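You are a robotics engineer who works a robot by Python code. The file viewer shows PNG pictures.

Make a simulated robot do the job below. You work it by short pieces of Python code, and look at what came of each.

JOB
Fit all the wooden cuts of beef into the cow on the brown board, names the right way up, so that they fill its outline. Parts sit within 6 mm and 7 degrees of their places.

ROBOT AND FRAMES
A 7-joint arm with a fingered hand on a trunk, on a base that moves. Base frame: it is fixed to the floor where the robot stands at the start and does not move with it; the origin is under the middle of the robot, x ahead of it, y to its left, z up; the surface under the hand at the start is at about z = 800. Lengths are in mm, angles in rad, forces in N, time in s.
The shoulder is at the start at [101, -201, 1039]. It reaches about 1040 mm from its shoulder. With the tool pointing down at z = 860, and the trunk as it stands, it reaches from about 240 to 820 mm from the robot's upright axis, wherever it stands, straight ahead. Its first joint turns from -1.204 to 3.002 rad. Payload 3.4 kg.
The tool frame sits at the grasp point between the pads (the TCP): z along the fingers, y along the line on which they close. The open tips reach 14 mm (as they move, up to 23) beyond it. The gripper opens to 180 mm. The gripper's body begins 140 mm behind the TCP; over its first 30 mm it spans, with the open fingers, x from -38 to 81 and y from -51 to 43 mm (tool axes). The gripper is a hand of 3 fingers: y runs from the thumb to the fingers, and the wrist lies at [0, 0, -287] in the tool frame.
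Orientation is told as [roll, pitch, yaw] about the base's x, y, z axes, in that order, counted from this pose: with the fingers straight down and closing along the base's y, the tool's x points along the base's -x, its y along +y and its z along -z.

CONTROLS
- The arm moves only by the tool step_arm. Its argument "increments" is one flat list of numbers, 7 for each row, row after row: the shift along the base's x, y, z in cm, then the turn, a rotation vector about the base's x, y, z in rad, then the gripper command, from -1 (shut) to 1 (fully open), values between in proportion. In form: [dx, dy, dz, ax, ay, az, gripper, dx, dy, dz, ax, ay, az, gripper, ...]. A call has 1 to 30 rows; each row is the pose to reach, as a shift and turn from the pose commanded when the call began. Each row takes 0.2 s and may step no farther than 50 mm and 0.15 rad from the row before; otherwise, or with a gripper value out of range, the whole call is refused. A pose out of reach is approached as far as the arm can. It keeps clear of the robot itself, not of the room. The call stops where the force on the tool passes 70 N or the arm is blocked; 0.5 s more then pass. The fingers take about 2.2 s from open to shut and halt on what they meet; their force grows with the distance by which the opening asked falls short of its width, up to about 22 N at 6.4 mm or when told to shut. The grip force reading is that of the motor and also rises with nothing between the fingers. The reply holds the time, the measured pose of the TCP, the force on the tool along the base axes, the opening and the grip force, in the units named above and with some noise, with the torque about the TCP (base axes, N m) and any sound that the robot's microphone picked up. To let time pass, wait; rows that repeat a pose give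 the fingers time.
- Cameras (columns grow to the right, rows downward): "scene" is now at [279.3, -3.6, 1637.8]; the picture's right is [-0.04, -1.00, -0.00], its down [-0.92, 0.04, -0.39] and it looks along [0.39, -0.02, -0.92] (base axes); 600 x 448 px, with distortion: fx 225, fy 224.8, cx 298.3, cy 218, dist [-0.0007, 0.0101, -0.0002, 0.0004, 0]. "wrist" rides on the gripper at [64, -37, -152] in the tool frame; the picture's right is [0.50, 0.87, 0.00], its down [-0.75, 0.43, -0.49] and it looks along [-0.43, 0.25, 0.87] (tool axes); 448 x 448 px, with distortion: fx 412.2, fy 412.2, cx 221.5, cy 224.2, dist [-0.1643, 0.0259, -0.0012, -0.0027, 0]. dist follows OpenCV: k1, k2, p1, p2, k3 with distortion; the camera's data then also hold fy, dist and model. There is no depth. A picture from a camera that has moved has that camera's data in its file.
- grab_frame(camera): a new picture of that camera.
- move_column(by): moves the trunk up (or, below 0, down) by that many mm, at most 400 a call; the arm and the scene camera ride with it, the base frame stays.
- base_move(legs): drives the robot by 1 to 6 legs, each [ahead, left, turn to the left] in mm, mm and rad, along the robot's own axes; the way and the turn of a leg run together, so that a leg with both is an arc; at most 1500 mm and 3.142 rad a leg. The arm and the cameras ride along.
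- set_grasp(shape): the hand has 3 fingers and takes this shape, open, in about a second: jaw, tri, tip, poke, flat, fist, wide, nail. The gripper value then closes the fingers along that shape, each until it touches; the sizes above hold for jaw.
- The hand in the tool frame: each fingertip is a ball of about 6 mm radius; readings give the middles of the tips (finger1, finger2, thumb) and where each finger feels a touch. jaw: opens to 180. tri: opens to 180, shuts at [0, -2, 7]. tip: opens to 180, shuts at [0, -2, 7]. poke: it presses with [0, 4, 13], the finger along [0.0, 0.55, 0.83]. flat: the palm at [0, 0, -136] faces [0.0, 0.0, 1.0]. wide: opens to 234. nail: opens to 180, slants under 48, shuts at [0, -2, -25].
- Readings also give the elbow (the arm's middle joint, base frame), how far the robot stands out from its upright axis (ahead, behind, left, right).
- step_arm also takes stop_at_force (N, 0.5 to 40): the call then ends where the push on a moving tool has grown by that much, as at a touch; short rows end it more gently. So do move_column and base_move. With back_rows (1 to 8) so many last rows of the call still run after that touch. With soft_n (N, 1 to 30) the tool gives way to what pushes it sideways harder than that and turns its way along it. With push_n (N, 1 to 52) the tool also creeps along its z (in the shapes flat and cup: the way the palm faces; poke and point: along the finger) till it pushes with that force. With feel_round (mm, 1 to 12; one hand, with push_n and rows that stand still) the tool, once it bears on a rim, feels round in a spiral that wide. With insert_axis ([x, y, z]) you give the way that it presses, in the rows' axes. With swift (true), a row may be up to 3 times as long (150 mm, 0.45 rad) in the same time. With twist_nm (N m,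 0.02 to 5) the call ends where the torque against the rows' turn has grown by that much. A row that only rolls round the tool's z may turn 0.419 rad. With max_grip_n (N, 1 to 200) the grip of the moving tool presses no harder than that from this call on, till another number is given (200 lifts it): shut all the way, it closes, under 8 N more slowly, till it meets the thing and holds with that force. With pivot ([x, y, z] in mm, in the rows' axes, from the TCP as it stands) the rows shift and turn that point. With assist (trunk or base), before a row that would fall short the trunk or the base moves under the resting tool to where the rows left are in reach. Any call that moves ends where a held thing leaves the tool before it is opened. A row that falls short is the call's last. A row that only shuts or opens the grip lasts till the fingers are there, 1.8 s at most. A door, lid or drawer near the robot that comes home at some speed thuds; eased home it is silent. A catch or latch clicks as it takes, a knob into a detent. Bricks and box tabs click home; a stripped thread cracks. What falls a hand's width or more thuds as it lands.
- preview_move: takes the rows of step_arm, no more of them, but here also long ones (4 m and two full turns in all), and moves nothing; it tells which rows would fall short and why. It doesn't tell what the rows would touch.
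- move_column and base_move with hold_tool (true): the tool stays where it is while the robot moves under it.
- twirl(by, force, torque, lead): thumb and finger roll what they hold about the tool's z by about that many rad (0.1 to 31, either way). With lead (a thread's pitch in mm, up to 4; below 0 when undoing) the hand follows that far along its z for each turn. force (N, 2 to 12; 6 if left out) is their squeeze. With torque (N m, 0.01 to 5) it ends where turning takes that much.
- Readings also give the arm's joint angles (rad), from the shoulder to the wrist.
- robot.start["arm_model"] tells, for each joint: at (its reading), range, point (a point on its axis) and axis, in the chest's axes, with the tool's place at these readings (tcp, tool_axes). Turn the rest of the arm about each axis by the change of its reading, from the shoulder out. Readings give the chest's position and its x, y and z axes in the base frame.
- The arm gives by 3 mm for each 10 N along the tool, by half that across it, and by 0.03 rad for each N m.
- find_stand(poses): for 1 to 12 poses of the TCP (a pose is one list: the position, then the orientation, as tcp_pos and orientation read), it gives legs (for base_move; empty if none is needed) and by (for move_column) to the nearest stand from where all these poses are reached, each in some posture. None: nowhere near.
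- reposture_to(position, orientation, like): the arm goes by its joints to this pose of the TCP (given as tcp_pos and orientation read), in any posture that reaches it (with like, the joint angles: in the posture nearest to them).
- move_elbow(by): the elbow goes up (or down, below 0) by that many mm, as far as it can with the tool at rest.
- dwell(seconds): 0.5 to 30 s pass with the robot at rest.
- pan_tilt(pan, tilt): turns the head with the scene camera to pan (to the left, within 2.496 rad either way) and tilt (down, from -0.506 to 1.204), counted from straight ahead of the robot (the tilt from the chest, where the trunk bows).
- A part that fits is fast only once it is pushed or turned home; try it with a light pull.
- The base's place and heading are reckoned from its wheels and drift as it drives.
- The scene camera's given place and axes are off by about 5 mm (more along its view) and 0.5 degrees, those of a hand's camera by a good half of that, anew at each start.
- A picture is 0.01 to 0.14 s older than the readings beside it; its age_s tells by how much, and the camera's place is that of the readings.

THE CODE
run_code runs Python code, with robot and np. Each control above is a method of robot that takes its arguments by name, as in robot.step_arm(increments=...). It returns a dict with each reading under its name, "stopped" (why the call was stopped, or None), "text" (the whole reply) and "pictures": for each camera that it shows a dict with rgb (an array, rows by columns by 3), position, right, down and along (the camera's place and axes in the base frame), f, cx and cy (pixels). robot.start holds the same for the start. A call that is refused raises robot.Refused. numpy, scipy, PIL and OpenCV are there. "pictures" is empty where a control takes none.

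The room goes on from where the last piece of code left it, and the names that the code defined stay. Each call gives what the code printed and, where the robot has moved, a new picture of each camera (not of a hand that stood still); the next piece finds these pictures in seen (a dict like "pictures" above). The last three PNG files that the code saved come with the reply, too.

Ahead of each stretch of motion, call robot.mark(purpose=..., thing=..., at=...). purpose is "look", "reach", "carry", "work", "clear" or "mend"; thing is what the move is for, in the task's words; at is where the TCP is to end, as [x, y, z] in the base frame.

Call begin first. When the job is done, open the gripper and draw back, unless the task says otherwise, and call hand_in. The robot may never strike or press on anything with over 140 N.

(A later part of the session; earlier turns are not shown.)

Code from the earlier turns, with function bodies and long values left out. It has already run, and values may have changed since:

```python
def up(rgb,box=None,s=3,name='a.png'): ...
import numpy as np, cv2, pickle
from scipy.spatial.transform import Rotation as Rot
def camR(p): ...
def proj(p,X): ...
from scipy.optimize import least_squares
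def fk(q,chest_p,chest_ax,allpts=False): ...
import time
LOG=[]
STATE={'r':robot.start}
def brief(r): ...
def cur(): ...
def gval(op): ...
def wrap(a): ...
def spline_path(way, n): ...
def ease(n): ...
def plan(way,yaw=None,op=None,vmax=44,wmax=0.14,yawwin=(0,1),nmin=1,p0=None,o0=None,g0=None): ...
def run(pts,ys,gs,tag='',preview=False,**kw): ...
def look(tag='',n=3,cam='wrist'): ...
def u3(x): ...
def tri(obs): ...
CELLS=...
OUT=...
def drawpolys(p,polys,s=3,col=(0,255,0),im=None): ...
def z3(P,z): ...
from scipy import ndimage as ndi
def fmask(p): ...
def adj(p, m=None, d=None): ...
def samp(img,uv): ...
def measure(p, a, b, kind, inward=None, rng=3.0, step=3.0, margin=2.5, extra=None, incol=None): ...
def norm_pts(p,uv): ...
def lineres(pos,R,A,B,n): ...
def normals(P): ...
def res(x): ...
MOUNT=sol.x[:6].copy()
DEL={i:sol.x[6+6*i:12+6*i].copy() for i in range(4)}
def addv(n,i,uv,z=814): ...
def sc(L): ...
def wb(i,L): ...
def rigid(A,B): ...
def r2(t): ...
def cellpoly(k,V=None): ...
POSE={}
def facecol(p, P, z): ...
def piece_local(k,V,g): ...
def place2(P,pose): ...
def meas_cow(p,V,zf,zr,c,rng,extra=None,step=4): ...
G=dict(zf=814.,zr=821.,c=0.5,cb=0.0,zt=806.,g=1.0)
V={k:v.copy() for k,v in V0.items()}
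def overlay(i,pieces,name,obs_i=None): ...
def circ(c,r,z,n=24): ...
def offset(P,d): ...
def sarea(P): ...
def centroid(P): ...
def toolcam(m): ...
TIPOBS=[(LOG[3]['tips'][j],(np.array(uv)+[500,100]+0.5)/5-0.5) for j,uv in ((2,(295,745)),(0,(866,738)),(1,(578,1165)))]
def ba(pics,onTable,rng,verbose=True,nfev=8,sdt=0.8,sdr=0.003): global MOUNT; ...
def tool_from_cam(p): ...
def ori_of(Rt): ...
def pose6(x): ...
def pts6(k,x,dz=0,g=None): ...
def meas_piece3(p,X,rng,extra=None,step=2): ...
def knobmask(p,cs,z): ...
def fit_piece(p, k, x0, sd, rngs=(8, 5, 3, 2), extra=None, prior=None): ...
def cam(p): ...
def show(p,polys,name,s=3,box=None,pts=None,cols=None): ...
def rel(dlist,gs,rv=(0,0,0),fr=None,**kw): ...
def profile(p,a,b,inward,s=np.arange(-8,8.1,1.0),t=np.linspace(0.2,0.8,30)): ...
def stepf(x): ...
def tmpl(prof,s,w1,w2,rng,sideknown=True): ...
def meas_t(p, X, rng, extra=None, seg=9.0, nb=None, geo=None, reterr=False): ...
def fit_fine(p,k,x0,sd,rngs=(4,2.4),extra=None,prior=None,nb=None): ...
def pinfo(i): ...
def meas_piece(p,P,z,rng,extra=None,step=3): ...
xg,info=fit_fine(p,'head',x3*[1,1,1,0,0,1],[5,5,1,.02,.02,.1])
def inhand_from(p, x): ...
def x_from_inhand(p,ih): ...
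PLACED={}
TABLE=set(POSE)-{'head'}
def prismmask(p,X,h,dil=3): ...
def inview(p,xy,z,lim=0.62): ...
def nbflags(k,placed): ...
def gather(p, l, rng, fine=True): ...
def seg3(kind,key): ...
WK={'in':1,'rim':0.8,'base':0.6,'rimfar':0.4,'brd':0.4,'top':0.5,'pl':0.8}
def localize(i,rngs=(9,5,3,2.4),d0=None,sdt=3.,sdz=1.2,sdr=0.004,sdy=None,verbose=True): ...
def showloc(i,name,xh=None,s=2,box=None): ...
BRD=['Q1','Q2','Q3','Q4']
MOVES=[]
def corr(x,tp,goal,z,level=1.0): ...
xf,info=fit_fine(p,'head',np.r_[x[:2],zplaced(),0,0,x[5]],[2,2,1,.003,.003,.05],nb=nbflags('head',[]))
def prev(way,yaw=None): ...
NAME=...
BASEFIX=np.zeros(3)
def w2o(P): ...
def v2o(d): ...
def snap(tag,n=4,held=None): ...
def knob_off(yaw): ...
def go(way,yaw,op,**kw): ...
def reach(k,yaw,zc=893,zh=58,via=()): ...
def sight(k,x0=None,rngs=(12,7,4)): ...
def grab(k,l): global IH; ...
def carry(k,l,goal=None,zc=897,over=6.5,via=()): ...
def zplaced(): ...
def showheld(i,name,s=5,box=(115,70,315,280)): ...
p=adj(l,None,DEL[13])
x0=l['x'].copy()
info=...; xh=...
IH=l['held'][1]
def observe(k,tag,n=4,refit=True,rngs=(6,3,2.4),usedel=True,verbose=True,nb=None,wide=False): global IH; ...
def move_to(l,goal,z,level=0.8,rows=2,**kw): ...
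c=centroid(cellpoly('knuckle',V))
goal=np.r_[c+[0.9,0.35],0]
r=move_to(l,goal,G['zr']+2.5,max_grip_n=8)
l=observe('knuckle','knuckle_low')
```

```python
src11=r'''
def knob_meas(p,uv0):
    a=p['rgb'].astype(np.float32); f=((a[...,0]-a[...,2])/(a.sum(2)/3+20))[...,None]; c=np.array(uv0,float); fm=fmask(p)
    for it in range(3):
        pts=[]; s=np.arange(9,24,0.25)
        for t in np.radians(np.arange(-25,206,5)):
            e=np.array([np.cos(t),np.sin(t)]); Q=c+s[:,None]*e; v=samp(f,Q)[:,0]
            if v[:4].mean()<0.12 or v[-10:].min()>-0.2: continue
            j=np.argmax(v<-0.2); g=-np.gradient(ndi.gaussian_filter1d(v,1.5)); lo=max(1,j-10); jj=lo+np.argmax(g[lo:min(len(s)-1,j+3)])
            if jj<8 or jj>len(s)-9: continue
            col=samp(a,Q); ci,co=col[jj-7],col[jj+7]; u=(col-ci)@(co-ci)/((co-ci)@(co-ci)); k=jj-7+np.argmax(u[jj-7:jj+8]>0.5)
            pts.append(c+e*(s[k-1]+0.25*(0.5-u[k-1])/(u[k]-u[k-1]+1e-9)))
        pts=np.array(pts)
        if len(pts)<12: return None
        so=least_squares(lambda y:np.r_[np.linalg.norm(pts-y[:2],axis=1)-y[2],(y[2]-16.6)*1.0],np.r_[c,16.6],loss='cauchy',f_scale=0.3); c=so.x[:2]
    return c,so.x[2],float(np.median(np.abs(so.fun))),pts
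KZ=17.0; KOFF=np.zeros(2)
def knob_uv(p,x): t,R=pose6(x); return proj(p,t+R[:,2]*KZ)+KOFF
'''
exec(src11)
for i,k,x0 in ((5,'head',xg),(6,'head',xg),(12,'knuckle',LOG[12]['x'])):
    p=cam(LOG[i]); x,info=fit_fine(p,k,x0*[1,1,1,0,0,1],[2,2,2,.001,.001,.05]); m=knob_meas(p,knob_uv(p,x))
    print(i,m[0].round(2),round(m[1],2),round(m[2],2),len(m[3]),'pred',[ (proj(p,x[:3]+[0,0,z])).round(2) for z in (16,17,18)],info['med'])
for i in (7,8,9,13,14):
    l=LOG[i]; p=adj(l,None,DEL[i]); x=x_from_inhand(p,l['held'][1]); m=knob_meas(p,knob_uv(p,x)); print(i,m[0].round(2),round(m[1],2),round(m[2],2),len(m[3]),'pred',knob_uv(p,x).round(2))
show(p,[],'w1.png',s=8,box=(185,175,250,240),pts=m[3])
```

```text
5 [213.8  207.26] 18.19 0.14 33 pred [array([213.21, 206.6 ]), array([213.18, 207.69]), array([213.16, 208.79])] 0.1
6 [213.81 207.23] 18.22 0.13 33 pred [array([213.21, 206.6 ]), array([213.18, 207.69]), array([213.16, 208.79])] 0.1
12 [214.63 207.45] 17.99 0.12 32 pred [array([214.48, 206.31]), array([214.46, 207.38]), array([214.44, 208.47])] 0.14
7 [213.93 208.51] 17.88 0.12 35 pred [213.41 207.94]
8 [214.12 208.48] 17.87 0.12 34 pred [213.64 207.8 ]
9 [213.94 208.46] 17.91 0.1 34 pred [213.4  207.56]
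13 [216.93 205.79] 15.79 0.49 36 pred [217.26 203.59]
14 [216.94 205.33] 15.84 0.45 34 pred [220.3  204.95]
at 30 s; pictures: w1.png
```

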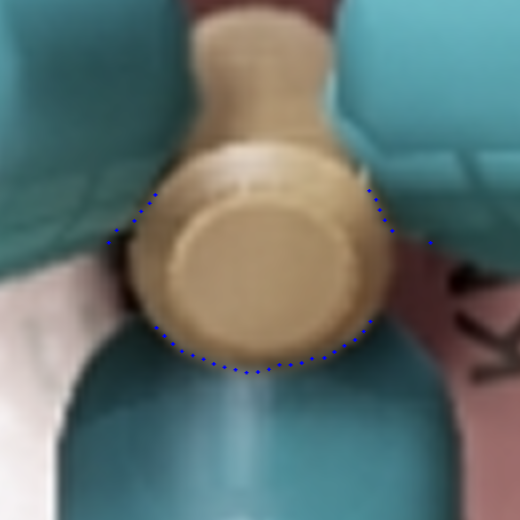

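```python
src12=r'''
KP=np.array([[16.5,7.0],[18.5,6.3],[20,4.6]]); KB=np.zeros(3)
def knob_pts(p,uv0):
    a=p['rgb'].astype(np.float32); f=((a[...,0]-a[...,2])/(a.sum(2)/3+20))[...,None]; c=np.array(uv0,float)
    pts=[];ns=[]; s=np.arange(8,25,0.25)
    for t in np.radians(np.arange(20,161,5)):
        e=np.array([np.cos(t),np.sin(t)]); Q=c+s[:,None]*e; v=samp(f,Q)[:,0]
        if v[:4].mean()<0.1 or v.min()>-0.25: continue
        j=np.argmax(v<-0.05)
        if j<9 or j>len(s)-10 or v[j+4:j+9].max()>-0.15 or v[j-8]<0.1: continue
        col=samp(a,Q); ci,co=col[j-8],col[j+7]; u=(col-ci)@(co-ci)/((co-ci)@(co-ci)); k=j-8+np.argmax(u[j-8:j+8]>0.5)
        pts.append(c+e*(s[k-1]+0.25*(0.5-u[k-1])/(u[k]-u[k-1]+1e-9))); ns.append(e)
    return np.array(pts).reshape(-1,2),np.array(ns).reshape(-1,2)
_t=np.linspace(0,2*np.pi,72,endpoint=False)
def knob_res(p,x,pts):
    t,R=pose6(x); X=np.concatenate([np.c_[r*np.cos(_t),r*np.sin(_t),np.full(72,z)] for z,r in KP])@R.T+t; uv=proj(p,X)
    c=proj(p,t+R[:,2]*16.5); n=pts-c; n/=np.linalg.norm(n,axis=1)[:,None]
    return (n*pts).sum(1)-(uv@n.T).max(0)-(KB[0]+KB[1]*n[:,0]+KB[2]*n[:,1]),n
def fit_held(p,k,x0,sd,rngs=(4,2.4),prior=None,nb=None,extra=None):
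    x=np.array(x0,float); pr=np.array(x0 if prior is None else prior,float); R=camR(p); sd=np.array(sd,float)
    for rng in rngs:
        ex=knobmask(p,[x[:2]],x[2]); M=meas_t(p,pts6(k,x),rng,ex,nb=nb,seg=SEG.get(k,7.)); kp,_=knob_pts(p,knob_uv(p,x))
        if not M: return x,dict(n=0,med=9,edges=[],sd=sd,M=M,kmed=9,kn=0)
        e=np.concatenate([np.full(len(uv),i) for i,uv in M]); n=norm_pts(p,np.concatenate([uv for i,uv in M]))
        w=np.concatenate([np.full(len(uv),5/np.sqrt(max(1,len(uv)/3))) for i,uv in M]+[np.full(len(kp),1.5)]); s2=0.2
        def raw(y):
            X=pts6(k,y); r=lineres(p['position'],R,X[e],X[(e+1)%len(X)],n)
            return np.r_[r,knob_res(p,y,kp)[0]] if len(kp) else r
        for it in range(10):
            r=raw(x); ww=w/np.sqrt(1+r*r/(s2*(20 if it<2 else 4 if it<4 else 1))); h=np.array([1e-3]*3+[1e-5]*3)
            J=np.stack([(raw(x+np.eye(6)[j]*h[j])-r)/h[j] for j in range(6)],1)
            A=np.r_[J*ww[:,None],np.diag(1/sd)]; f=np.r_[r*ww,(x-pr)/sd]; x=x-np.linalg.lstsq(A,f,rcond=None)[0]
    r=raw(x); rk=r[len(e):]; r=r[:len(e)]
    return x,dict(n=len(r),med=round(float(np.median(np.abs(r))),2),kn=len(rk),kmed=round(float(np.median(np.abs(rk))),2) if len(rk) else 9,edges=[(int(i),int((e==i).sum()),round(float(np.median(r[e==i])),2)) for i in np.unique(e)],sd=np.sqrt(np.diag(np.linalg.inv(A.T@A))).round(4),M=M+[(-1,kp)])
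SEG={}
'''
exec(src12)
RS=[]
for i,k,x0 in ((5,'head',xg),(12,'knuckle',LOG[12]['x']),(10,'head',None)):
    p=cam(LOG[i]) if i!=10 else adj(LOG[i],None,DEL[i]); p['fm']=fmask(LOG[i])
    x,info=fit_fine(p,k,(xf if x0 is None else x0)*[1,1,1,0,0,1],[2,2,2,.001,.001,.05]); kp,_=knob_pts(p,knob_uv(p,x)); r,n=knob_res(p,x,kp); RS.append((r,n))
    print(i,np.degrees(np.arctan2(n[:,1],n[:,0])).round(0)[::2],r.round(2)[::2])
r=np.concatenate([a for a,b in RS]); n=np.concatenate([b for a,b in RS]); so=least_squares(lambda y:r-y[0]-n@y[1:],np.zeros(3),loss='cauchy',f_scale=0.2); print(so.x,np.median(np.abs(so.fun))); KB=so.x*[1,0,1]
for i in (7,8,9,13,14):
    l=LOG[i]; p=adj(l,None,DEL[i]); p['fm']=fmask(l); k=l['held'][0]; x0=x_from_inhand(p,l['held'][1]); x,info=fit_held(p,k,x0,[2,2,3,.05,.05,.1],rngs=(4,3,2.4)); print(i,x.round(3),(x-x0).round(3),pinfo(info))
l['held']=('knuckle',inhand_from(p,x)); l['hM']=info['M']; l['x']=x; IH=l['held'][1]; showheld(14,'w1.png',s=3); print(x[:2]-c)
```

```text
5 [ 31.  41.  51.  61.  71.  80.  90. 100. 109. 119. 129. 139. 148.] [3.   3.27 3.18 3.07 3.02 2.9  2.99 2.82 2.91 2.59 2.51 2.21 1.56]
12 [ 31.  41.  51.  61.  71.  80.  90. 100. 109. 119. 129. 139. 149.] [2.32 2.84 3.05 2.99 3.1  3.   3.25 2.95 3.14 2.87 2.76 2.53 1.98]
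10 [ 27.  36.  46.  56.  66.  75.  85.  95. 105. 114. 124. 134. 144.] [2.1  2.54 2.67 2.82 2.94 2.96 2.85 2.75 2.94 2.8  2.63 2.49 2.26]
[1.56275999 0.26975359 1.43155831] 0.12031224348727021
7 [564.597 196.216 848.029  -0.022   0.024  -0.011] [-0.085  0.045  0.402 -0.008  0.011  0.002] {'n': 48, 'med': 0.15, 'kn': 26, 'kmed': 0.14, 'edges': [(0, 4, -0.04), (1, 10, 0.34), (2, 14, -0.04), (3, 6, -0.01), (4, 14, 0.12)], 'sd': array([0.0557, 0.0379, 0.1452, 0.0041, 0.0029, 0.0012])}
8 [561.621 191.596 823.44   -0.002   0.      0.002] [-0.031  0.049  0.389 -0.004  0.009  0.003] {'n': 49, 'med': 0.16, 'kn': 27, 'kmed': 0.16, 'edges': [(0, 4, -0.07), (1, 10, 0.1), (2, 14, -0.24), (3, 6, 0.05), (4, 15, 0.1)], 'sd': array([0.0536, 0.0366, 0.1425, 0.0043, 0.0029, 0.0012])}
9 [561.621 191.58  823.401   0.002  -0.002   0.002] [-0.066  0.042  0.589 -0.005  0.013  0.004] {'n': 49, 'med': 0.14, 'kn': 27, 'kmed': 0.13, 'edges': [(0, 4, -0.07), (1, 10, 0.1), (2, 14, -0.15), (3, 6, 0.05), (4, 15, -0.01)], 'sd': array([0.0528, 0.036 , 0.1411, 0.0043, 0.0029, 0.0012])}
13 [ 504.164 -184.37   838.076   -0.041   -0.029   -0.114] [ 0.062 -0.055  0.035 -0.008  0.006 -0.001] {'n': 26, 'med': 0.07, 'kn': 22, 'kmed': 0.34, 'edges': [(0, 7, -0.0), (1, 12, -0.03), (2, 4, 0.03), (3, 3, 0.01)], 'sd': array([0.0478, 0.1067, 0.2132, 0.0043, 0.0057, 0.0019])}
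14 [ 505.842 -182.815  833.104   -0.021   -0.028   -0.02 ] [ 0.02   0.085 -0.184  0.003 -0.001 -0.   ] {'n': 27, 'med': 0.07, 'kn': 22, 'kmed': 1.53, 'edges': [(0, 7, -0.06), (1, 12, 0.04), (2, 4, -0.19), (3, 4, 0.02)], 'sd': array([0.0507, 0.1179, 0.2309, 0.0052, 0.0072, 0.0018])}
[1.10413733 1.07123686]
at 30 s; pictures: w1.png
```

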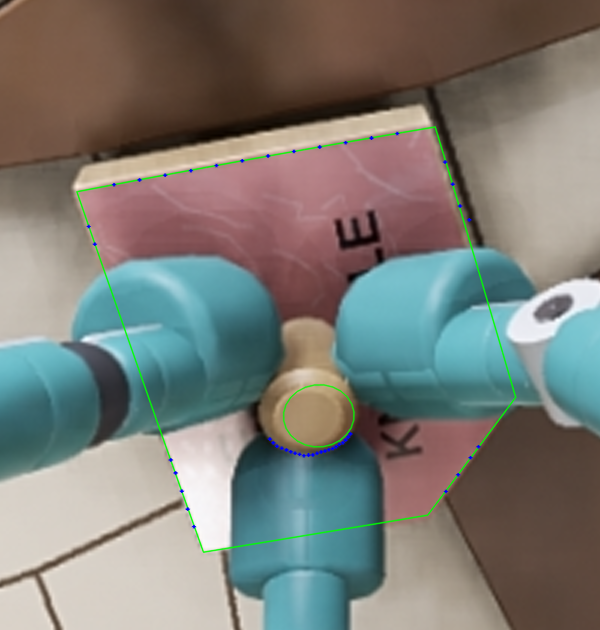

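```python
src12=src12.replace("np.full(len(kp),1.5)]); s2=0.2","np.full(len(kp),2.5)]); s2=np.r_[np.full(len(e),0.2),np.full(len(kp),3.0)]").replace("KB=np.zeros(3)","KB=np.array([1.56,0,1.43])")
exec(src12)
for i in (7,13,14):
    l=LOG[i]; p=adj(l,None,DEL[i]); p['fm']=fmask(l); k=l['held'][0]; x0=x_from_inhand(p,l['held'][1]); x,info=fit_held(p,k,x0,[2,2,3,.05,.05,.1],rngs=(4,3,2.4)); print(i,x.round(3),(x-x0).round(3),pinfo(info))
l['held']=('knuckle',inhand_from(p,x)); l['hM']=info['M']; l['x']=x; IH=l['held'][1]; showheld(14,'w1.png',s=5); print(x[:2]-c)
```

```text
7 [564.594 196.219 848.053  -0.023   0.025  -0.011] [-0.088  0.048  0.427 -0.009  0.012  0.002] {'n': 48, 'med': 0.16, 'kn': 26, 'kmed': 0.12, 'edges': [(0, 4, -0.04), (1, 10, 0.35), (2, 14, -0.05), (3, 6, 0.01), (4, 14, 0.11)], 'sd': array([0.0542, 0.0344, 0.1143, 0.0031, 0.0021, 0.0012])}
13 [ 504.133 -184.438  838.267   -0.044   -0.03    -0.114] [ 0.031 -0.123  0.226 -0.012  0.005 -0.001] {'n': 26, 'med': 0.05, 'kn': 22, 'kmed': 0.28, 'edges': [(0, 7, 0.01), (1, 12, -0.05), (2, 4, 0.11), (3, 3, 0.01)], 'sd': array([0.0405, 0.0986, 0.1802, 0.0034, 0.0038, 0.002 ])}
14 [ 506.132 -182.751  832.061   -0.012    0.031   -0.031] [ 0.29   0.064 -1.044  0.009  0.059 -0.011] {'n': 25, 'med': 0.39, 'kn': 21, 'kmed': 0.16, 'edges': [(0, 6, -0.03), (1, 12, 0.86), (2, 3, -0.34), (3, 4, 0.03)], 'sd': array([0.0374, 0.1503, 0.2415, 0.0039, 0.0043, 0.0024])}
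[1.39432132 1.13537587]
at 30 s; pictures: w1.png
```

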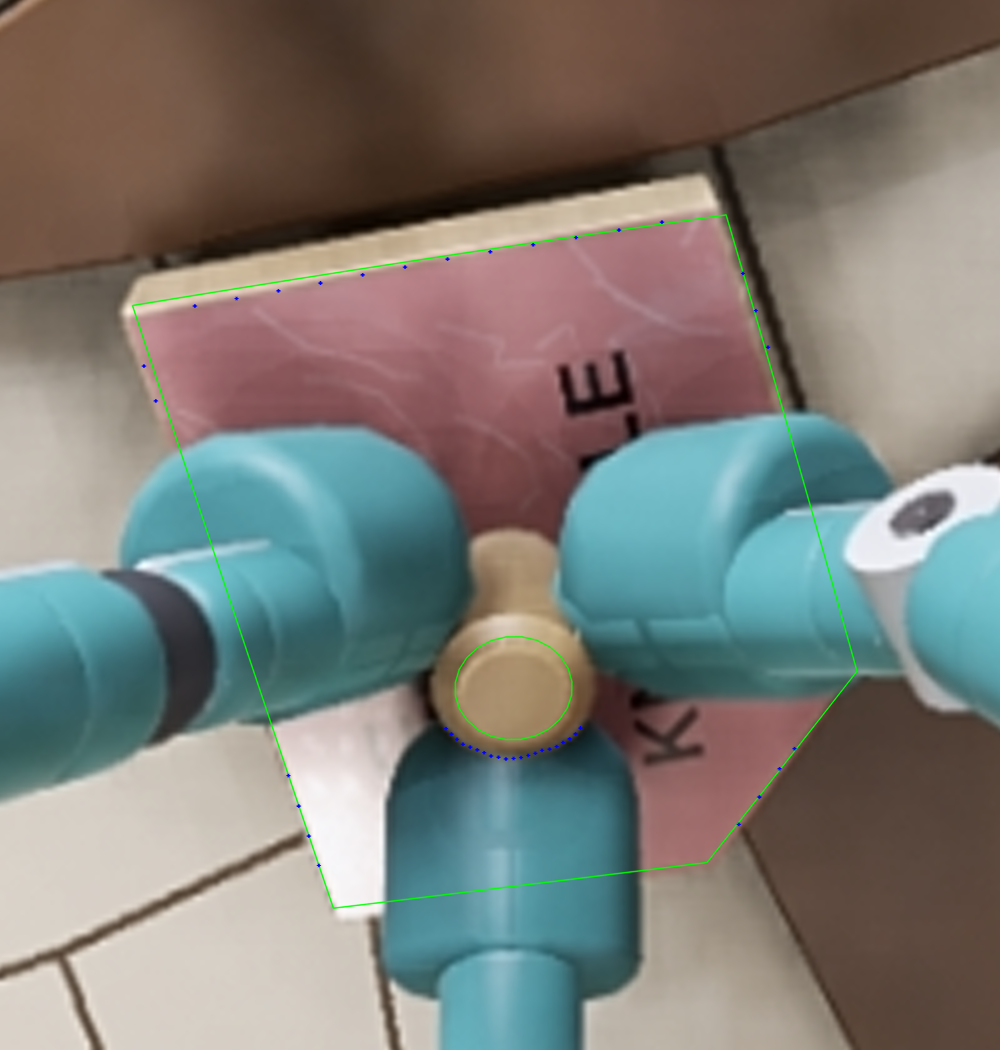

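```python
fr=[robot.grab_frame(camera='wrist')['pictures']['wrist'] for j in range(4)]
print([f['position'] for f in fr],[f['age_s'] for f in fr],l['allpos'],l['spread'],LOG[13]['spread'],LOG[12]['spread'])
q=dict(l); q['rgb']=np.mean([f['rgb'] for f in fr],0).round().astype(np.uint8); q.pop('fm'); print(np.abs(q['rgb'].astype(float)-l['rgb']).mean())
def fit_pts(p,k,M,x,pr,sd,wk=2.5):
    kp=M[-1][1]; M=M[:-1]; e=np.concatenate([np.full(len(uv),i) for i,uv in M]); n=norm_pts(p,np.concatenate([uv for i,uv in M]))
    def raw(y): X=pts6(k,y); return np.r_[lineres(p['position'],camR(p),X[e],X[(e+1)%len(X)],n)*3,knob_res(p,y,kp)[0]*wk,(y-pr)/sd]
    so=least_squares(raw,x,x_scale=[1,1,1,.02,.02,.02],diff_step=None); r=so.fun
    print(so.x.round(3),'cost',round(so.cost,1)); print([(int(i),(r[:len(e)][e==i]/3).round(2).tolist()) for i in np.unique(e)]); print((r[len(e):-6]/max(wk,1e-9)).round(2)); return so.x
x0=np.array([505.842,-182.815,833.104,-0.021,-0.028,-0.02])
_,info=fit_held(p,'knuckle',x0,[2,2,3,.05,.05,.1],rngs=(3,))
for wk in (1e-6,1,2.5): xx=fit_pts(p,'knuckle',info['M'],x0,x0,np.array([2,2,3,.05,.05,.1]),wk)
print(ori_of(l['Rt']),l['ori'])
```

```text
[array([ 501. , -261.4, 1007.7]), array([ 501. , -261.4, 1007.7]), array([ 501. , -261.4, 1007.7]), array([ 501. , -261.4, 1007.7])] [0.022, 0.022, 0.022, 0.022] [[ 501.  -261.4 1007.7]
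 [ 501.  -261.4 1007.7]
 [ 501.  -261.4 1007.7]
 [ 501.  -261.4 1007.7]] 4.262326866196118 1.6406566388164137 3.7564467013229286
4.770672233737245
[ 505.729 -183.059  833.667   -0.029   -0.033   -0.021] cost 14.5
[(0, [-0.16, -0.15, 0.02, 0.12, 0.05, 0.01, 0.03]), (1, [-0.06, -0.02, 0.04, 0.08, -0.04, -0.07, -0.04, -0.03, 0.03, 0.09, 0.05, 0.04]), (2, [0.75, 0.41, 0.17, -1.52]), (3, [0.16, 0.02, -0.07])]
[-3.48 -3.33 -3.14 -2.98 -3.06 -2.85 -2.72 -2.69 -2.5  -2.35 -1.95 -1.37 -1.04 -0.54 -0.51 -0.3  -0.02  0.34  0.85  1.47  1.51  1.6 ]
[ 505.888 -182.743  832.803   -0.018   -0.014   -0.021] cost 48.5
[(0, [-0.25, -0.25, -0.1, -0.02, -0.11, -0.36, -0.37]), (1, [0.38, 0.38, 0.38, 0.38, 0.21, 0.14, 0.12, 0.07, 0.09, 0.1, 0.01, -0.05]), (2, [0.15, -0.18, -0.4, -2.08]), (3, [0.2, 0.05, -0.04])]
[-2.25 -2.14 -2.   -1.9  -2.05 -1.9  -1.83 -1.88 -1.77 -1.69 -1.37 -0.88 -0.65 -0.24 -0.31 -0.2  -0.04  0.2   0.6   1.14  1.2   1.18]
[ 506.111 -182.397  831.879   -0.005    0.014   -0.02 ] cost 91.1
[(0, [-0.31, -0.34, -0.21, -0.15, -0.25, -0.79, -0.82]), (1, [0.95, 0.88, 0.82, 0.76, 0.52, 0.38, 0.3, 0.19, 0.14, 0.09, -0.07, -0.19]), (2, [-0.64, -0.94, -1.14, -2.81]), (3, [0.33, 0.16, 0.05])]
[-0.6  -0.56 -0.5  -0.47 -0.7  -0.66 -0.69 -0.84 -0.83 -0.85 -0.64 -0.27 -0.17  0.11 -0.1  -0.14 -0.12 -0.03  0.21  0.6   0.53  0.52]
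[ 0.04073783 -0.00069422  0.92946218] [ 0.041 -0.004  0.93 ]
at 30 s; pictures: none, as the robot has not moved
```

```python
q=dict(l); q['rgb']=np.mean([robot.grab_frame(camera='wrist')['pictures']['wrist']['rgb'] for j in range(10)],0).round().astype(np.uint8)
a=LOG[13]['rgb'].astype(float).mean(2); b=q['rgb'].astype(float).mean(2)
im=np.stack([a,b,b],-1).astype(np.uint8); up(im,(125,90,305,270),6,'w0.png')
up(np.concatenate([LOG[12]['rgb'][170:235,185:250],LOG[13]['rgb'][170:235,185:250],q['rgb'][170:235,185:250]],1),None,7,'w1.png')
```

```text
at 30 s; pictures: w0.png, w1.png
```

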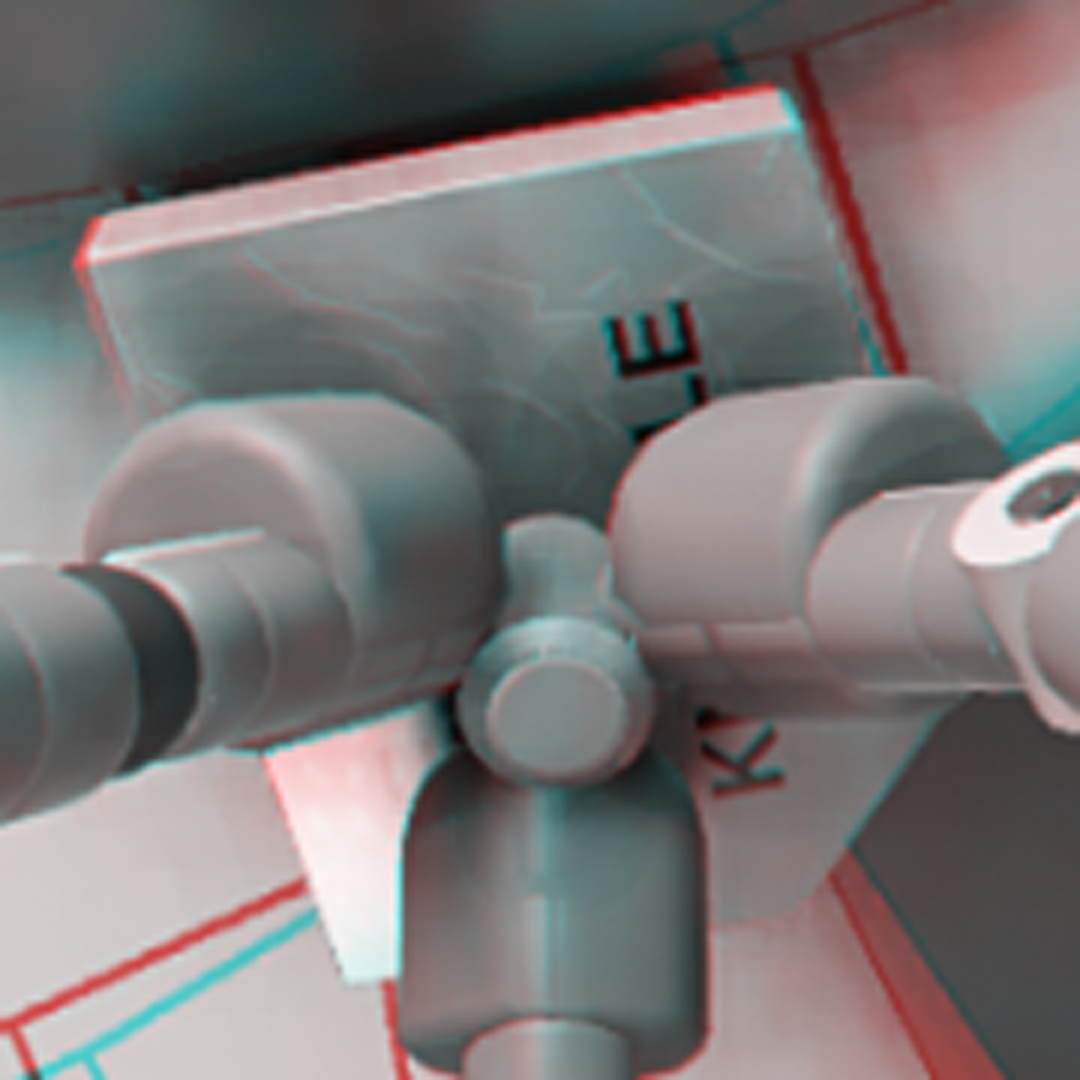

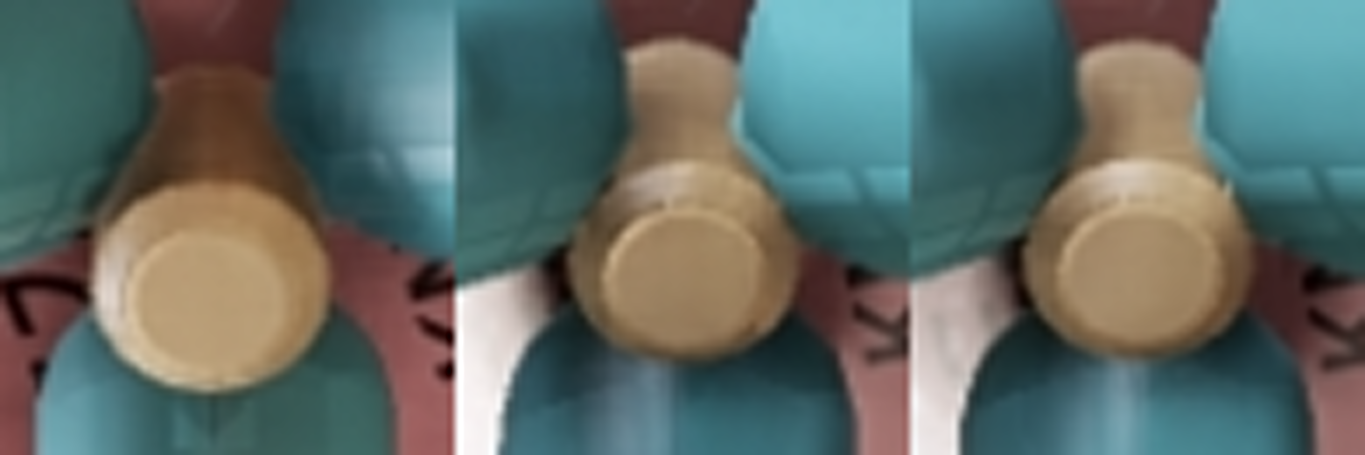

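```python
x=np.array([505.95,-182.65,832.6,-0.016,-0.004,-0.021]); IH=inhand_from(p,x); l['x']=x; l['held']=('knuckle',IH)
def observe(k,tag,n=5,refit=True,rngs=(6,3,2.4),usedel=True,verbose=True,nb=None,wide=False):
    global IH
    i,l=snap(tag,n,(k,IH))
    dprev=DEL.get(i-1,np.zeros(6)) if usedel else np.zeros(6)
    p=adj(l,None,dprev); p['fm']=fmask(l)
    if refit:
        x0=x_from_inhand(p,IH); best=None
        for dz,dth in ([(0,0),(-3,0),(-2,.07),(-2,-.07)] if wide else [(0,0)]):
            xh,info=fit_held(p,k,x0+[0,0,dz,0,0,dth],[2,2,2,.03,.03,.1] if wide else [.7,.7,.7,.012,.012,.05],rngs=(5,3.5,2.4) if wide else (3,2.),nb=nb,prior=x0)
            sc_=info['n']/(0.12+info['med'])
            if best is None or sc_>best[0]: best=(sc_,xh,info)
            if info['med']<0.15 and info['kmed']<0.3 and len(info['edges'])>=3: break
        _,xh,info=best
        if verbose: print(' inhand change',(xh-x0)[:3].round(2),(xh-x0)[3:].round(3),info['med'],info['kmed'],info['edges'],'sd',info['sd'][[0,1,2,5]])
        IH=inhand_from(p,xh); l['held']=(k,IH); l['hM']=info['M']; l['hinfo']=info
    p=localize(i,rngs=rngs,d0=np.r_[dprev[:3],0,0,0],verbose=verbose)
    x=x_from_inhand(p,IH); tp,Rt=tool_from_cam(p); l['x']=x; l['tp']=tp; l['Rt']=Rt
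    c=centroid(cellpoly(k,V))
    if verbose: print(' >> piece-cell',(x[:2]-c).round(2),'bottom over floor',round(x[2]-G['hp']-G['zf'],2),'tilt',x[3:5].round(3),'th',round(x[5],4),'tool',ori_of(Rt).round(3),'in tool',(Rt.T@(x[:3]-tp)).round(1))
    return l
r=move_to(l,np.r_[c+[0.9,0.6],0],G['zf']+1.0,level=0.5,stop_at_force=3)
l=observe('knuckle','knuckle_in'); showheld(len(LOG)-1,'w1.png',s=4)
```

```text
move [-0.21 -0.72 -9.14] [0.008 0.002 0.021] None F [-0.9, -0.2, 2.8] op 9.9 7.8 t 30.5
 inhand change [ 0.38  0.17 -0.58] [0.004 0.002 0.02 ] 0.05 0.16 [(0, 7, 0.06), (1, 12, -0.05), (2, 4, 0.12), (3, 3, 0.0)] sd [0.0335 0.0997 0.169  0.0019]
 loc 15 d [ 3.52 -1.01 -0.51] [-0.0015  0.0016 -0.0012] sd [0.04 0.04 0.09] {'in': (261, 0.1), 'base': (79, 0.3), 'rimfar': (40, 0.27), 'rim': (74, 0.19)}
 >> piece-cell [2.42 0.64] bottom over floor 0.98 tilt [-0.004 -0.002] th 0.0155 tool [ 0.046 -0.007  0.946] in tool [-2.5  1.9 25.6]
at 30 s; pictures: scene, wrist, w1.png
```

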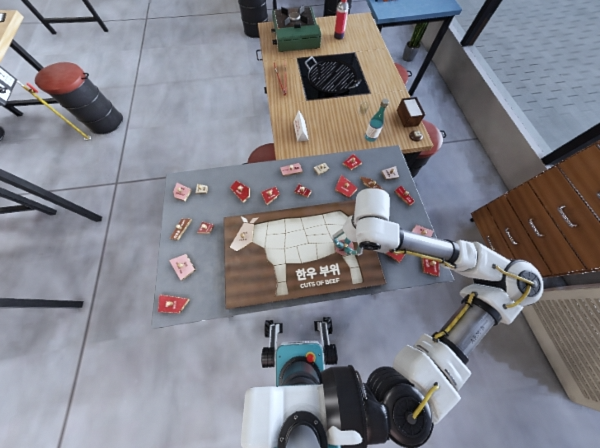

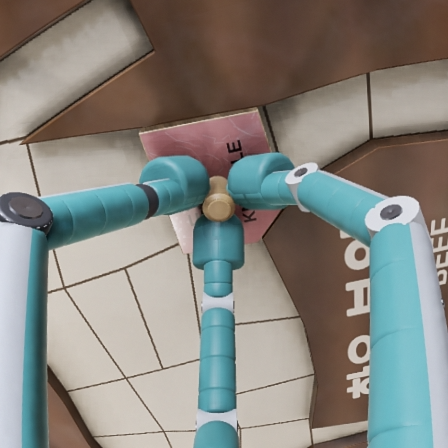

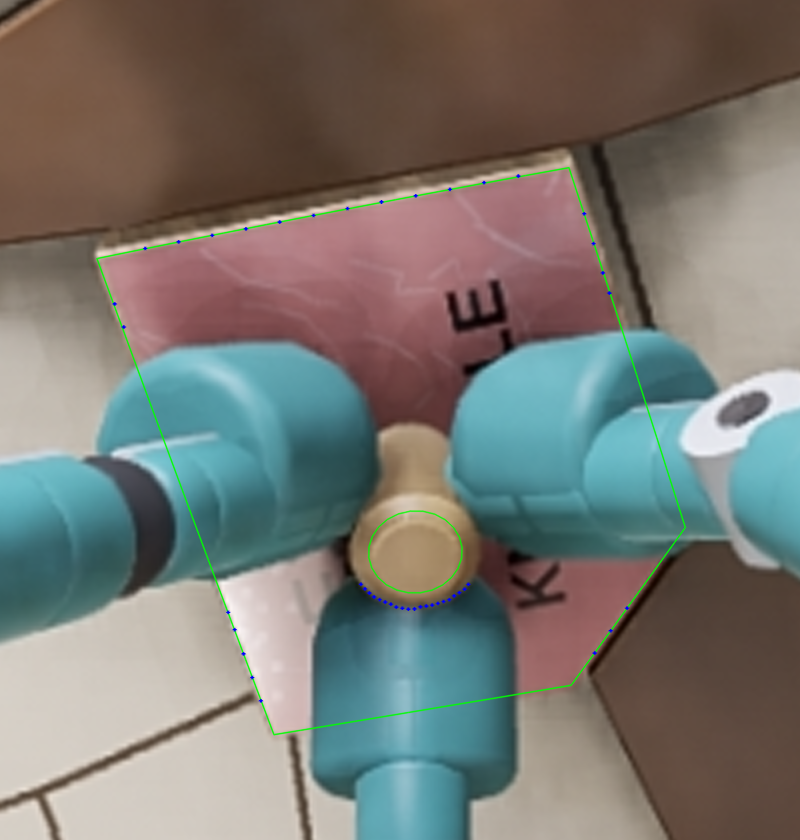

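```python
G['hp']=12.0
def corr(x,tp,goal,z,level=1.0):
    rv=np.r_[-x[3:5]*level,goal[2]-x[5]]; hv=np.array([0,0,-G['hp']])
    bot=x[:3]+hv+np.cross(np.r_[x[3:5],0],hv)
    return np.r_[goal[:2],z]-bot-np.cross(rv,bot-tp),rv
r=move_to(l,np.r_[c+[-0.3,-0.3],0],G['zf']+0.8,level=0,rows=1)
l=observe('knuckle','knuckle_home')
```

```text
move [-2.8  -0.91  0.52] [ 0.      0.     -0.0155] None F [0.7, 0.9, 4.0] op 10.0 8.0 t 31.1
 inhand change [ 0.05 -1.28  2.02] [-0.014  0.004  0.017] 0.55 0.17 [(0, 7, 0.09), (1, 12, -0.62), (2, 4, 0.06), (3, 3, -0.06)] sd [0.0334 0.1366 0.2124 0.0023]
 loc 16 d [ 2.94 -1.76  0.23] [-0.002   0.0009  0.0001] sd [0.04 0.04 0.09] {'in': (260, 0.12), 'base': (80, 0.29), 'rimfar': (41, 0.21), 'rim': (75, 0.26), 'brd': (1, 2.32)}
 >> piece-cell [ 0.55 -1.35] bottom over floor 2.17 tilt [-0.016  0.   ] th 0.0173 tool [ 0.045 -0.01   0.931] in tool [-1.5  1.2 23.6]
at 31 s; pictures: scene, wrist
```

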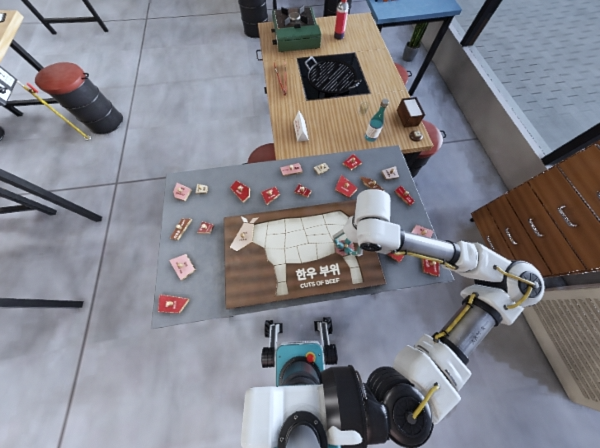

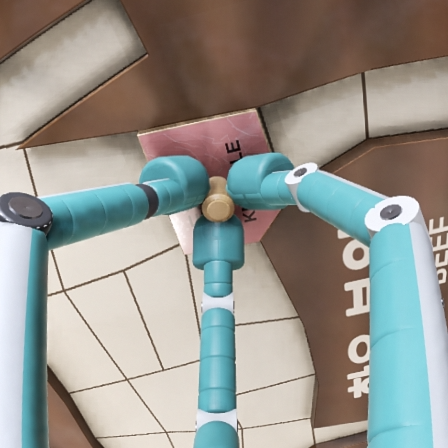

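```python
def release(k,l,op=34):
    p0,o0=cur(); robot.mark(purpose='clear',thing=NAME[k]+' cut',at=[float(p0[0]),float(p0[1]),890.])
    r=rel([(0,0,0.5),(0,0,1.2),(0,0,3),(0,0,5)],[gval(op)]*4)
    print(' release',r['stopped'],r['tcp_pos'],'F',r['contact_force'],'op',r['opening'],r['fingertips'],r.get('touch'),'t',r['time_s'])
    PLACED[k]=np.r_[l['x'][:2],l['x'][5]]; return check(k,k+'_free')
def check(k,tag,d0=None):
    i,l=snap(tag,5); l['placed']=[j for j in sorted(PLACED) if j!=k]
    p=adj(l,None,DEL.get(i-1)); x0=np.r_[PLACED[k][:2],zplaced(),0,0,PLACED[k][2]]; l['held']=(k,inhand_from(p,x0))
    p=localize(i,rngs=(5,3,2.4),d0=np.r_[DEL[i-1][:3],0,0,0] if d0 is None else d0); p['fm']=fmask(l); l['held']=None; l['placed']=sorted(PLACED); nb=nbflags(k,PLACED)
    x,info=fit_fine(p,k,x0,[2,2,.3,.002,.002,.05],nb=nb); x2,inf2=fit_fine(p,k,x,[2,2,3,.02,.02,.05],nb=nb,rngs=(2.4,))
    PLACED[k]=np.r_[x[:2],x[5]]; c=centroid(cellpoly(k,V))
    print(' == placed',k,(x[:2]-c).round(2),round(x[5],4),info['med'],info['edges'],'free fit z',round(x2[2]-zplaced(),2),'tilt',x2[3:5].round(3))
    show(p,[pts6(k,x),circ(x,5,x[2]+20)],'b.png',s=3,box=(100,40,335,320),pts=np.concatenate([uv for j,uv in info['M']]))
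    return l
l=release('knuckle',l)
```

```text
release None [504.1, -183.7, 851.0] F [0.3, -0.2, 0.6] op 34.3 [[20.0, 12.1, 6.7], [-20.0, 11.5, 7.5], [0.2, -22.8, 7.1]] None t 33.3
 loc 17 d [ 2.84 -1.94 -1.16] [-0.0031  0.0012 -0.0009] sd [0.04 0.04 0.09] {'in': (275, 0.11), 'base': (95, 0.27), 'rimfar': (49, 0.12), 'rim': (73, 0.25), 'brd': (4, 0.52)}
 == placed knuckle [ 0.43 -0.06] 0.0087 0.19 [(0, 6, -0.06), (1, 9, 0.03), (2, 2, -0.2), (3, 3, 0.14), (4, 1, -0.27)] free fit z 0.23 tilt [ 0.009 -0.028]
at 33 s; pictures: scene, wrist, b.png
```

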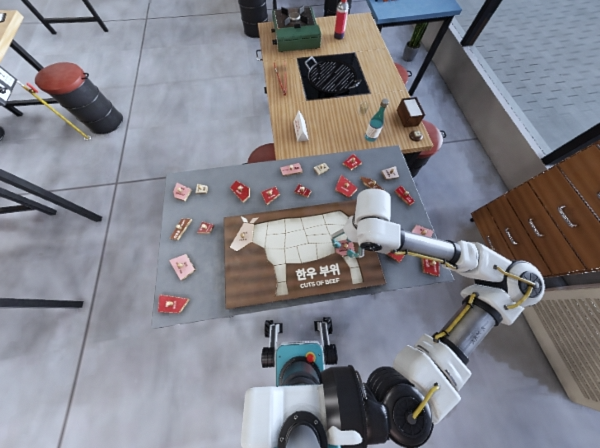

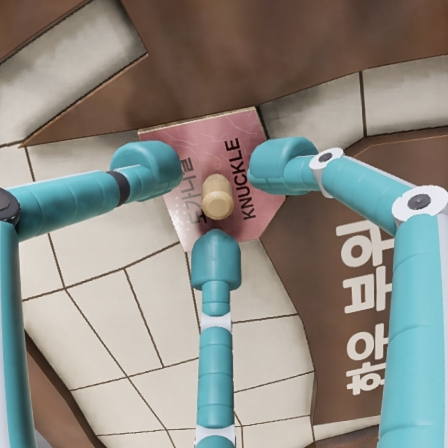

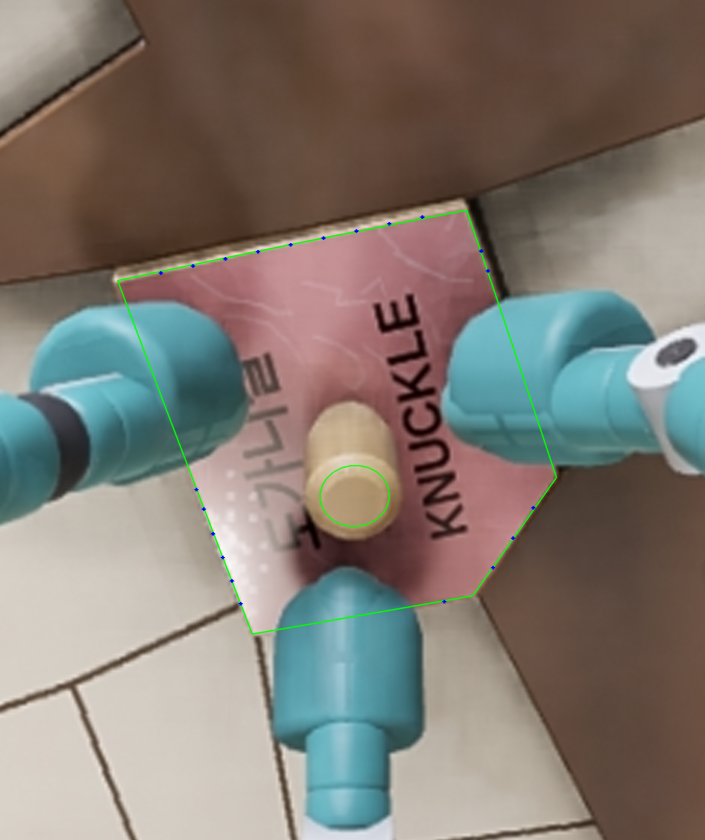

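```python
src13=r'''
def ba2(pics,regather=(),rng=2.4,nit=8,sdt=2.0,sdz=1.0,sdr=0.003,verbose=True,freemount=True):
    global MOUNT
    for i in pics:
        if i not in DEL: localize(i,verbose=False)
        elif i in regather or 'obs' not in LOG[i]: LOG[i]['obs']=gather(adj(LOG[i],None,DEL[i]),LOG[i],rng)
    obs=[(ii,k,key,norm_pts(LOG[i],uv)) for ii,i in enumerate(pics) for k,key,uv in LOG[i]['obs'] if not(k=='pl' and key[0] in LOG[i].get('stale',()))]
    PN=sorted({o[2][0] for o in obs if o[1]=='top'}); QN=sorted({o[2][0] for o in obs if o[1]=='pl'}); GN=list(G); VN=list(V)
    x0=np.r_[MOUNT,np.concatenate([DEL[i] for i in pics]),[G[k] for k in GN],np.concatenate([V[n] for n in VN]),np.concatenate([POSE[k] for k in PN]+[PLACED[k] for k in QN])]
    a=6+6*len(pics); b=a+len(GN); c=b+2*len(VN)
    idx=np.concatenate([np.full(len(o[3]),j) for j,o in enumerate(obs)]); NP=np.concatenate([o[3] for o in obs]); pi=np.array([o[0] for o in obs])
    W=np.concatenate([np.full(len(o[3]),4*{**WK,'top':1.}[o[1]]/np.sqrt(max(1,len(o[3])/4))) for o in obs])
    P0=np.array([LOG[i]['position'] for i in pics]); RR=np.array([camR(LOG[i]) for i in pics])
    nv=len(VN); no=len(OUT); vi={n:j for j,n in enumerate(VN)}; oi=[vi[n] for n in OUT]; bi=[vi[n] for n in BRD]
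    st={}; n=nv+3*no+4
    for t,L in(('top',PN),('pl',QN)):
        for k in L: st[t,k]=n; n+=len(CELLS[k])
    ia=[];ib=[]
    for ii,kind,key,_ in obs:
        if kind=='in': ia.append(vi[key[0]]);ib.append(vi[key[1]])
        elif kind=='brd': ia.append(nv+3*no+key);ib.append(nv+3*no+(key+1)%4)
        elif kind in('top','pl'): ia.append(st[kind,key[0]]+key[1]);ib.append(st[kind,key[0]]+(key[1]+1)%len(CELLS[key[0]]))
        else: o=nv+no*{'base':0,'rim':1,'rimfar':2}[kind]; ia.append(o+key);ib.append(o+(key+1)%no)
    def unpack(x): return x[:6],x[6:a].reshape(-1,6),dict(zip(GN,x[a:b])),dict(zip(VN,x[b:c].reshape(-1,2))),x[c:].reshape(-1,3)
    def raw(x):
        m,D,g,v,po=unpack(x); VV=x[b:c].reshape(-1,2)
        pos=P0+RR@m[:3]+D[:,:3]; R=Rot.from_rotvec(D[:,3:]).as_matrix()@RR@Rot.from_rotvec(m[3:]).as_matrix(); O=VV[oi]
        X=np.concatenate([z3(VV,g['zf']),z3(offset(O,g['cb']),g['zf']),z3(offset(O,g['c']),g['zr']),z3(offset(O,g['cf']),g['zr']),z3(VV[bi],g['zr'])]+[z3(place2(piece_local(k,v,g['g']),po[j]),g['zt'] if j<len(PN) else g['zf']+g['hp']) for j,k in enumerate(PN+QN)])
        l=np.cross(np.einsum('ij,ijk->ik',X[ia]-pos[pi],R[pi]),np.einsum('ij,ijk->ik',X[ib]-pos[pi],R[pi])); l/=np.linalg.norm(l[:,:2],axis=1)[:,None]
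        return 412.2*(l[idx]*NP).sum(1)
    TT=np.array([t for t,uv in TIPOBS]); TU=np.array([uv for t,uv in TIPOBS]); npz=len(PN)+len(QN)
    x=x0.copy(); h=np.r_[np.tile([1e-3]*3+[1e-6]*3,len(pics)+1),np.full(c-a,1e-3),np.tile([1e-3,1e-3,1e-5],npz)]
    sp=np.r_[np.full(b-a,0.5),np.full(c-b,1.5),np.tile([3,3,0.05],npz)]
    for it in range(nit):
        r0=raw(x); w=W/np.sqrt(1+r0*r0/(0.25*(4 if it<2 else 1)))
        def rs(y):
            m,D,g,v,po=unpack(y)
            return np.r_[raw(y)*w,m[:3]/3,m[3:]/0.005,(m-x0[:6])*(0 if freemount else 1e5),(D[:,:3]/[sdt,sdt,sdz]).ravel(),(D[:,3:]/sdr).ravel(),(y[a:]-x0[a:])/sp,(proj(toolcam(m),TT)-TU).ravel()/1.0]
        f=rs(x)
        if it%4==0:
            J=np.stack([(rs(x+np.eye(len(x))[j]*h[j])-f)/h[j] for j in range(len(x))],1); J[:len(w)]/=w[:,None]
        Jw=J.copy(); Jw[:len(w)]*=w[:,None]; Hh=Jw.T@Jw; x=x-np.linalg.solve(Hh,Jw.T@f)
    m,D,g,v,po=unpack(x); MOUNT=m.copy()
    for i,d in zip(pics,D): DEL[i]=d.copy()
    dv={k:float(np.linalg.norm(v[k]-V[k]-np.median(x[b:c].reshape(-1,2)-x0[b:c].reshape(-1,2),0))) for k in V}
    G.update({k:float(y) for k,y in g.items()}); V.update({k:y.copy() for k,y in v.items()})
    for j,k in enumerate(PN+QN): (POSE if j<len(PN) else PLACED)[k]=po[j].copy()
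    r=raw(x); sd=np.sqrt(np.diag(np.linalg.inv(Hh))); kinds=np.array([o[1] for o in obs])[idx]
    if verbose:
        print('BA n',len(r),{k:round(float(np.median(np.abs(r[kinds==k]))),2) for k in np.unique(kinds)},'mount',m.round(4),sd[:6].round(4)); print({k:round(float(y),2) for k,y in g.items()},sd[a:b].round(2))
        print('moved verts',{k:round(y,2) for k,y in dv.items() if y>0.3}); print('placed',{k:np.r_[PLACED[k][:2]-centroid(cellpoly(k,V)),PLACED[k][2]*100].round(2).tolist() for k in PLACED})
    return D
def persist():
    pickle.dump(dict(V=V,G=G,POSE=POSE,PLACED=PLACED,TABLE=TABLE,MOUNT=MOUNT,DEL=DEL,BASEFIX=BASEFIX),open('state.pkl','wb'))
'''
exec(src13)
for i in (0,1,2,3,4): LOG[i]['table']=sorted(TABLE|{'head','knuckle'})
t=time.time(); BAP=[0,1,2,3,4,7,10,11,13,17]
D=ba2(BAP,regather=[0,1,2,3,4,10,17]); D=ba2(BAP,regather=BAP); print(D.round(4),time.time()-t); persist()
```

```text
BA n 4334 {np.str_('base'): 0.17, np.str_('brd'): 0.16, np.str_('in'): 0.06, np.str_('pl'): 0.19, np.str_('rim'): 0.1, np.str_('rimfar'): 0.12, np.str_('top'): 0.1} mount [ 2.2546 -3.0378 -0.3943  0.0023  0.0052  0.0041] [0.2886 0.2782 0.4993 0.001  0.0011 0.0012]
{'zf': 811.45, 'zr': 821.09, 'c': -0.03, 'cb': -0.53, 'zt': 806.48, 'g': 1.18, 'cf': 0.13, 'hp': 11.79} [0.28 0.29 0.06 0.06 0.3  0.03 0.1  0.16]
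moved verts {'H1': 0.31, 'E2': 0.46, 'C4': 0.35, 'F1': 0.4, 'G1': 1.39, 'G2': 0.62, 'Q1': 0.4, 'Q4': 0.62, 'Q2': 0.31, 'Q3': 0.79}
placed {'head': [0.17, -1.4, 0.27], 'knuckle': [0.5, 0.08, 0.82]}
BA n 4357 {np.str_('base'): 0.17, np.str_('brd'): 0.17, np.str_('in'): 0.06, np.str_('pl'): 0.17, np.str_('rim'): 0.1, np.str_('rimfar'): 0.13, np.str_('top'): 0.11} mount [ 2.248  -3.0801 -0.3831  0.0021  0.0052  0.0039] [0.2886 0.2782 0.4993 0.001  0.0011 0.0012]
{'zf': 811.56, 'zr': 821.23, 'c': -0.03, 'cb': -0.52, 'zt': 806.48, 'g': 1.17, 'cf': 0.11, 'hp': 11.72} [0.28 0.29 0.06 0.06 0.3  0.03 0.11 0.16]
moved verts {'Q4': 0.43}
placed {'head': [0.22, -1.36, 0.29], 'knuckle': [0.51, 0.14, 0.85]}
[[-0.0769 -0.0278 -0.1468  0.0001 -0.0012  0.0005]
 [ 0.3412  0.1758  0.9283  0.0009 -0.0006 -0.0009]
 [ 0.179   0.5648 -0.0353  0.0003  0.0025 -0.0004]
 [ 0.4686 -0.1473  0.9782  0.0016  0.0007 -0.0019]
 [-1.7187  0.5378 -0.6757 -0.0015 -0.0056 -0.0018]
 [ 1.2079  1.2601 -0.1348  0.0009  0.0009  0.0017]
 [ 0.225   1.7463  0.2934  0.0011  0.0006  0.0016]
 [-0.9534  2.9322 -0.7843 -0.0008  0.0019  0.0011]
 [ 2.9539 -1.888  -0.3351 -0.0013  0.0005 -0.0004]
 [ 2.8527 -2.1287 -1.049  -0.0017  0.0011 -0.0012]] 41.7731397151947
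at 33 s; pictures: none, as the robot has not moved
```

```python
st=STATE['r']; cp=np.array(st['chest position']); ca=st['chest axes']
for q4 in (0.035,0.3,0.6,1.0,1.5,2.0,2.3,2.513):
    q=np.array(st['joint angles']); q[3]=q4; pos,R_,pts=fk(q,cp,ca,True); print(q4,np.linalg.norm(pts[5]-pts[1]).round(0),end='; ')
print()
def cc(k): return centroid(cellpoly(k,V))
def stand(ks,cells=True):
    P=[]
    for k in ks:
        P+=[[*POSE[k][:2],826,0,0,0],[*POSE[k][:2],890,0,0,0]]
        if cells: P+=[[*cc(k),840,0,0,0]]
    r=robot.find_stand(poses=[[float(a) for a in p] for p in P]); return r.get('legs'),r.get('by')
for ks in (['ffoot'],['point'],['ribeye'],['strip'],['ribeye','strip'],['ffoot','point'],['ffoot','point','ribeye','strip'],['hfoot'],['brisket'],['hfoot','brisket','neck','hshank'],['rump'],['skirt','srib','rump','flank']): print(ks,stand(ks))
for k in ('hfoot','hshank','ffoot','fshank','flank'): print(k,prev([(504,-184,890),(*cc(k),890),(*cc(k),840)]))
```

```text
0.035 745.0; 0.3 754.0; 0.6 748.0; 1.0 714.0; 1.5 632.0; 2.0 511.0; 2.3 423.0; 2.513 354.0; 
['ffoot'] ([[225.0, -150.0, 0.0]], 0.0)
['point'] ([[150.0, -150.0, 0.0]], 0.0)
['ribeye'] ([[225.0, 0.0, 0.0]], 0.0)
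['strip'] ([[225.0, 0.0, 0.0]], 0.0)
['ribeye', 'strip'] ([[225.0, 0.0, 0.0]], 0.0)
['ffoot', 'point'] ([[225.0, -150.0, 0.0]], 0.0)
['ffoot', 'point', 'ribeye', 'strip'] ([[225.0, -150.0, 0.0], [0.0, 0.0, 0.262]], 0.0)
['hfoot'] ([[75.0, 225.0, 0.0], [0.0, 0.0, 0.524]], -100.0)
['brisket'] ([[75.0, 300.0, 0.0], [0.0, 0.0, 0.524]], 0.0)
['hfoot', 'brisket', 'neck', 'hshank'] ([[75.0, 300.0, 0.0], [0.0, 0.0, 0.524]], 0.0)
['rump'] ([[150.0, 150.0, 0.0]], 0.0)
['skirt', 'srib', 'rump', 'flank'] ([[150.0, 150.0, 0.0]], 0.0)
hfoot would fall short: row 2, 3 (row 2: joint 4 at its end (1 is at the shoulder); short by 12.0 mm and 0.0 rad; another posture of the arm reaches the last pose; with assist the robot looks for a place from which the rows are in reach)
hshank every row is in reach
ffoot every row is in reach
fshank every row is in reach
flank every row is in reach
at 33 s; pictures: scene, wrist
```

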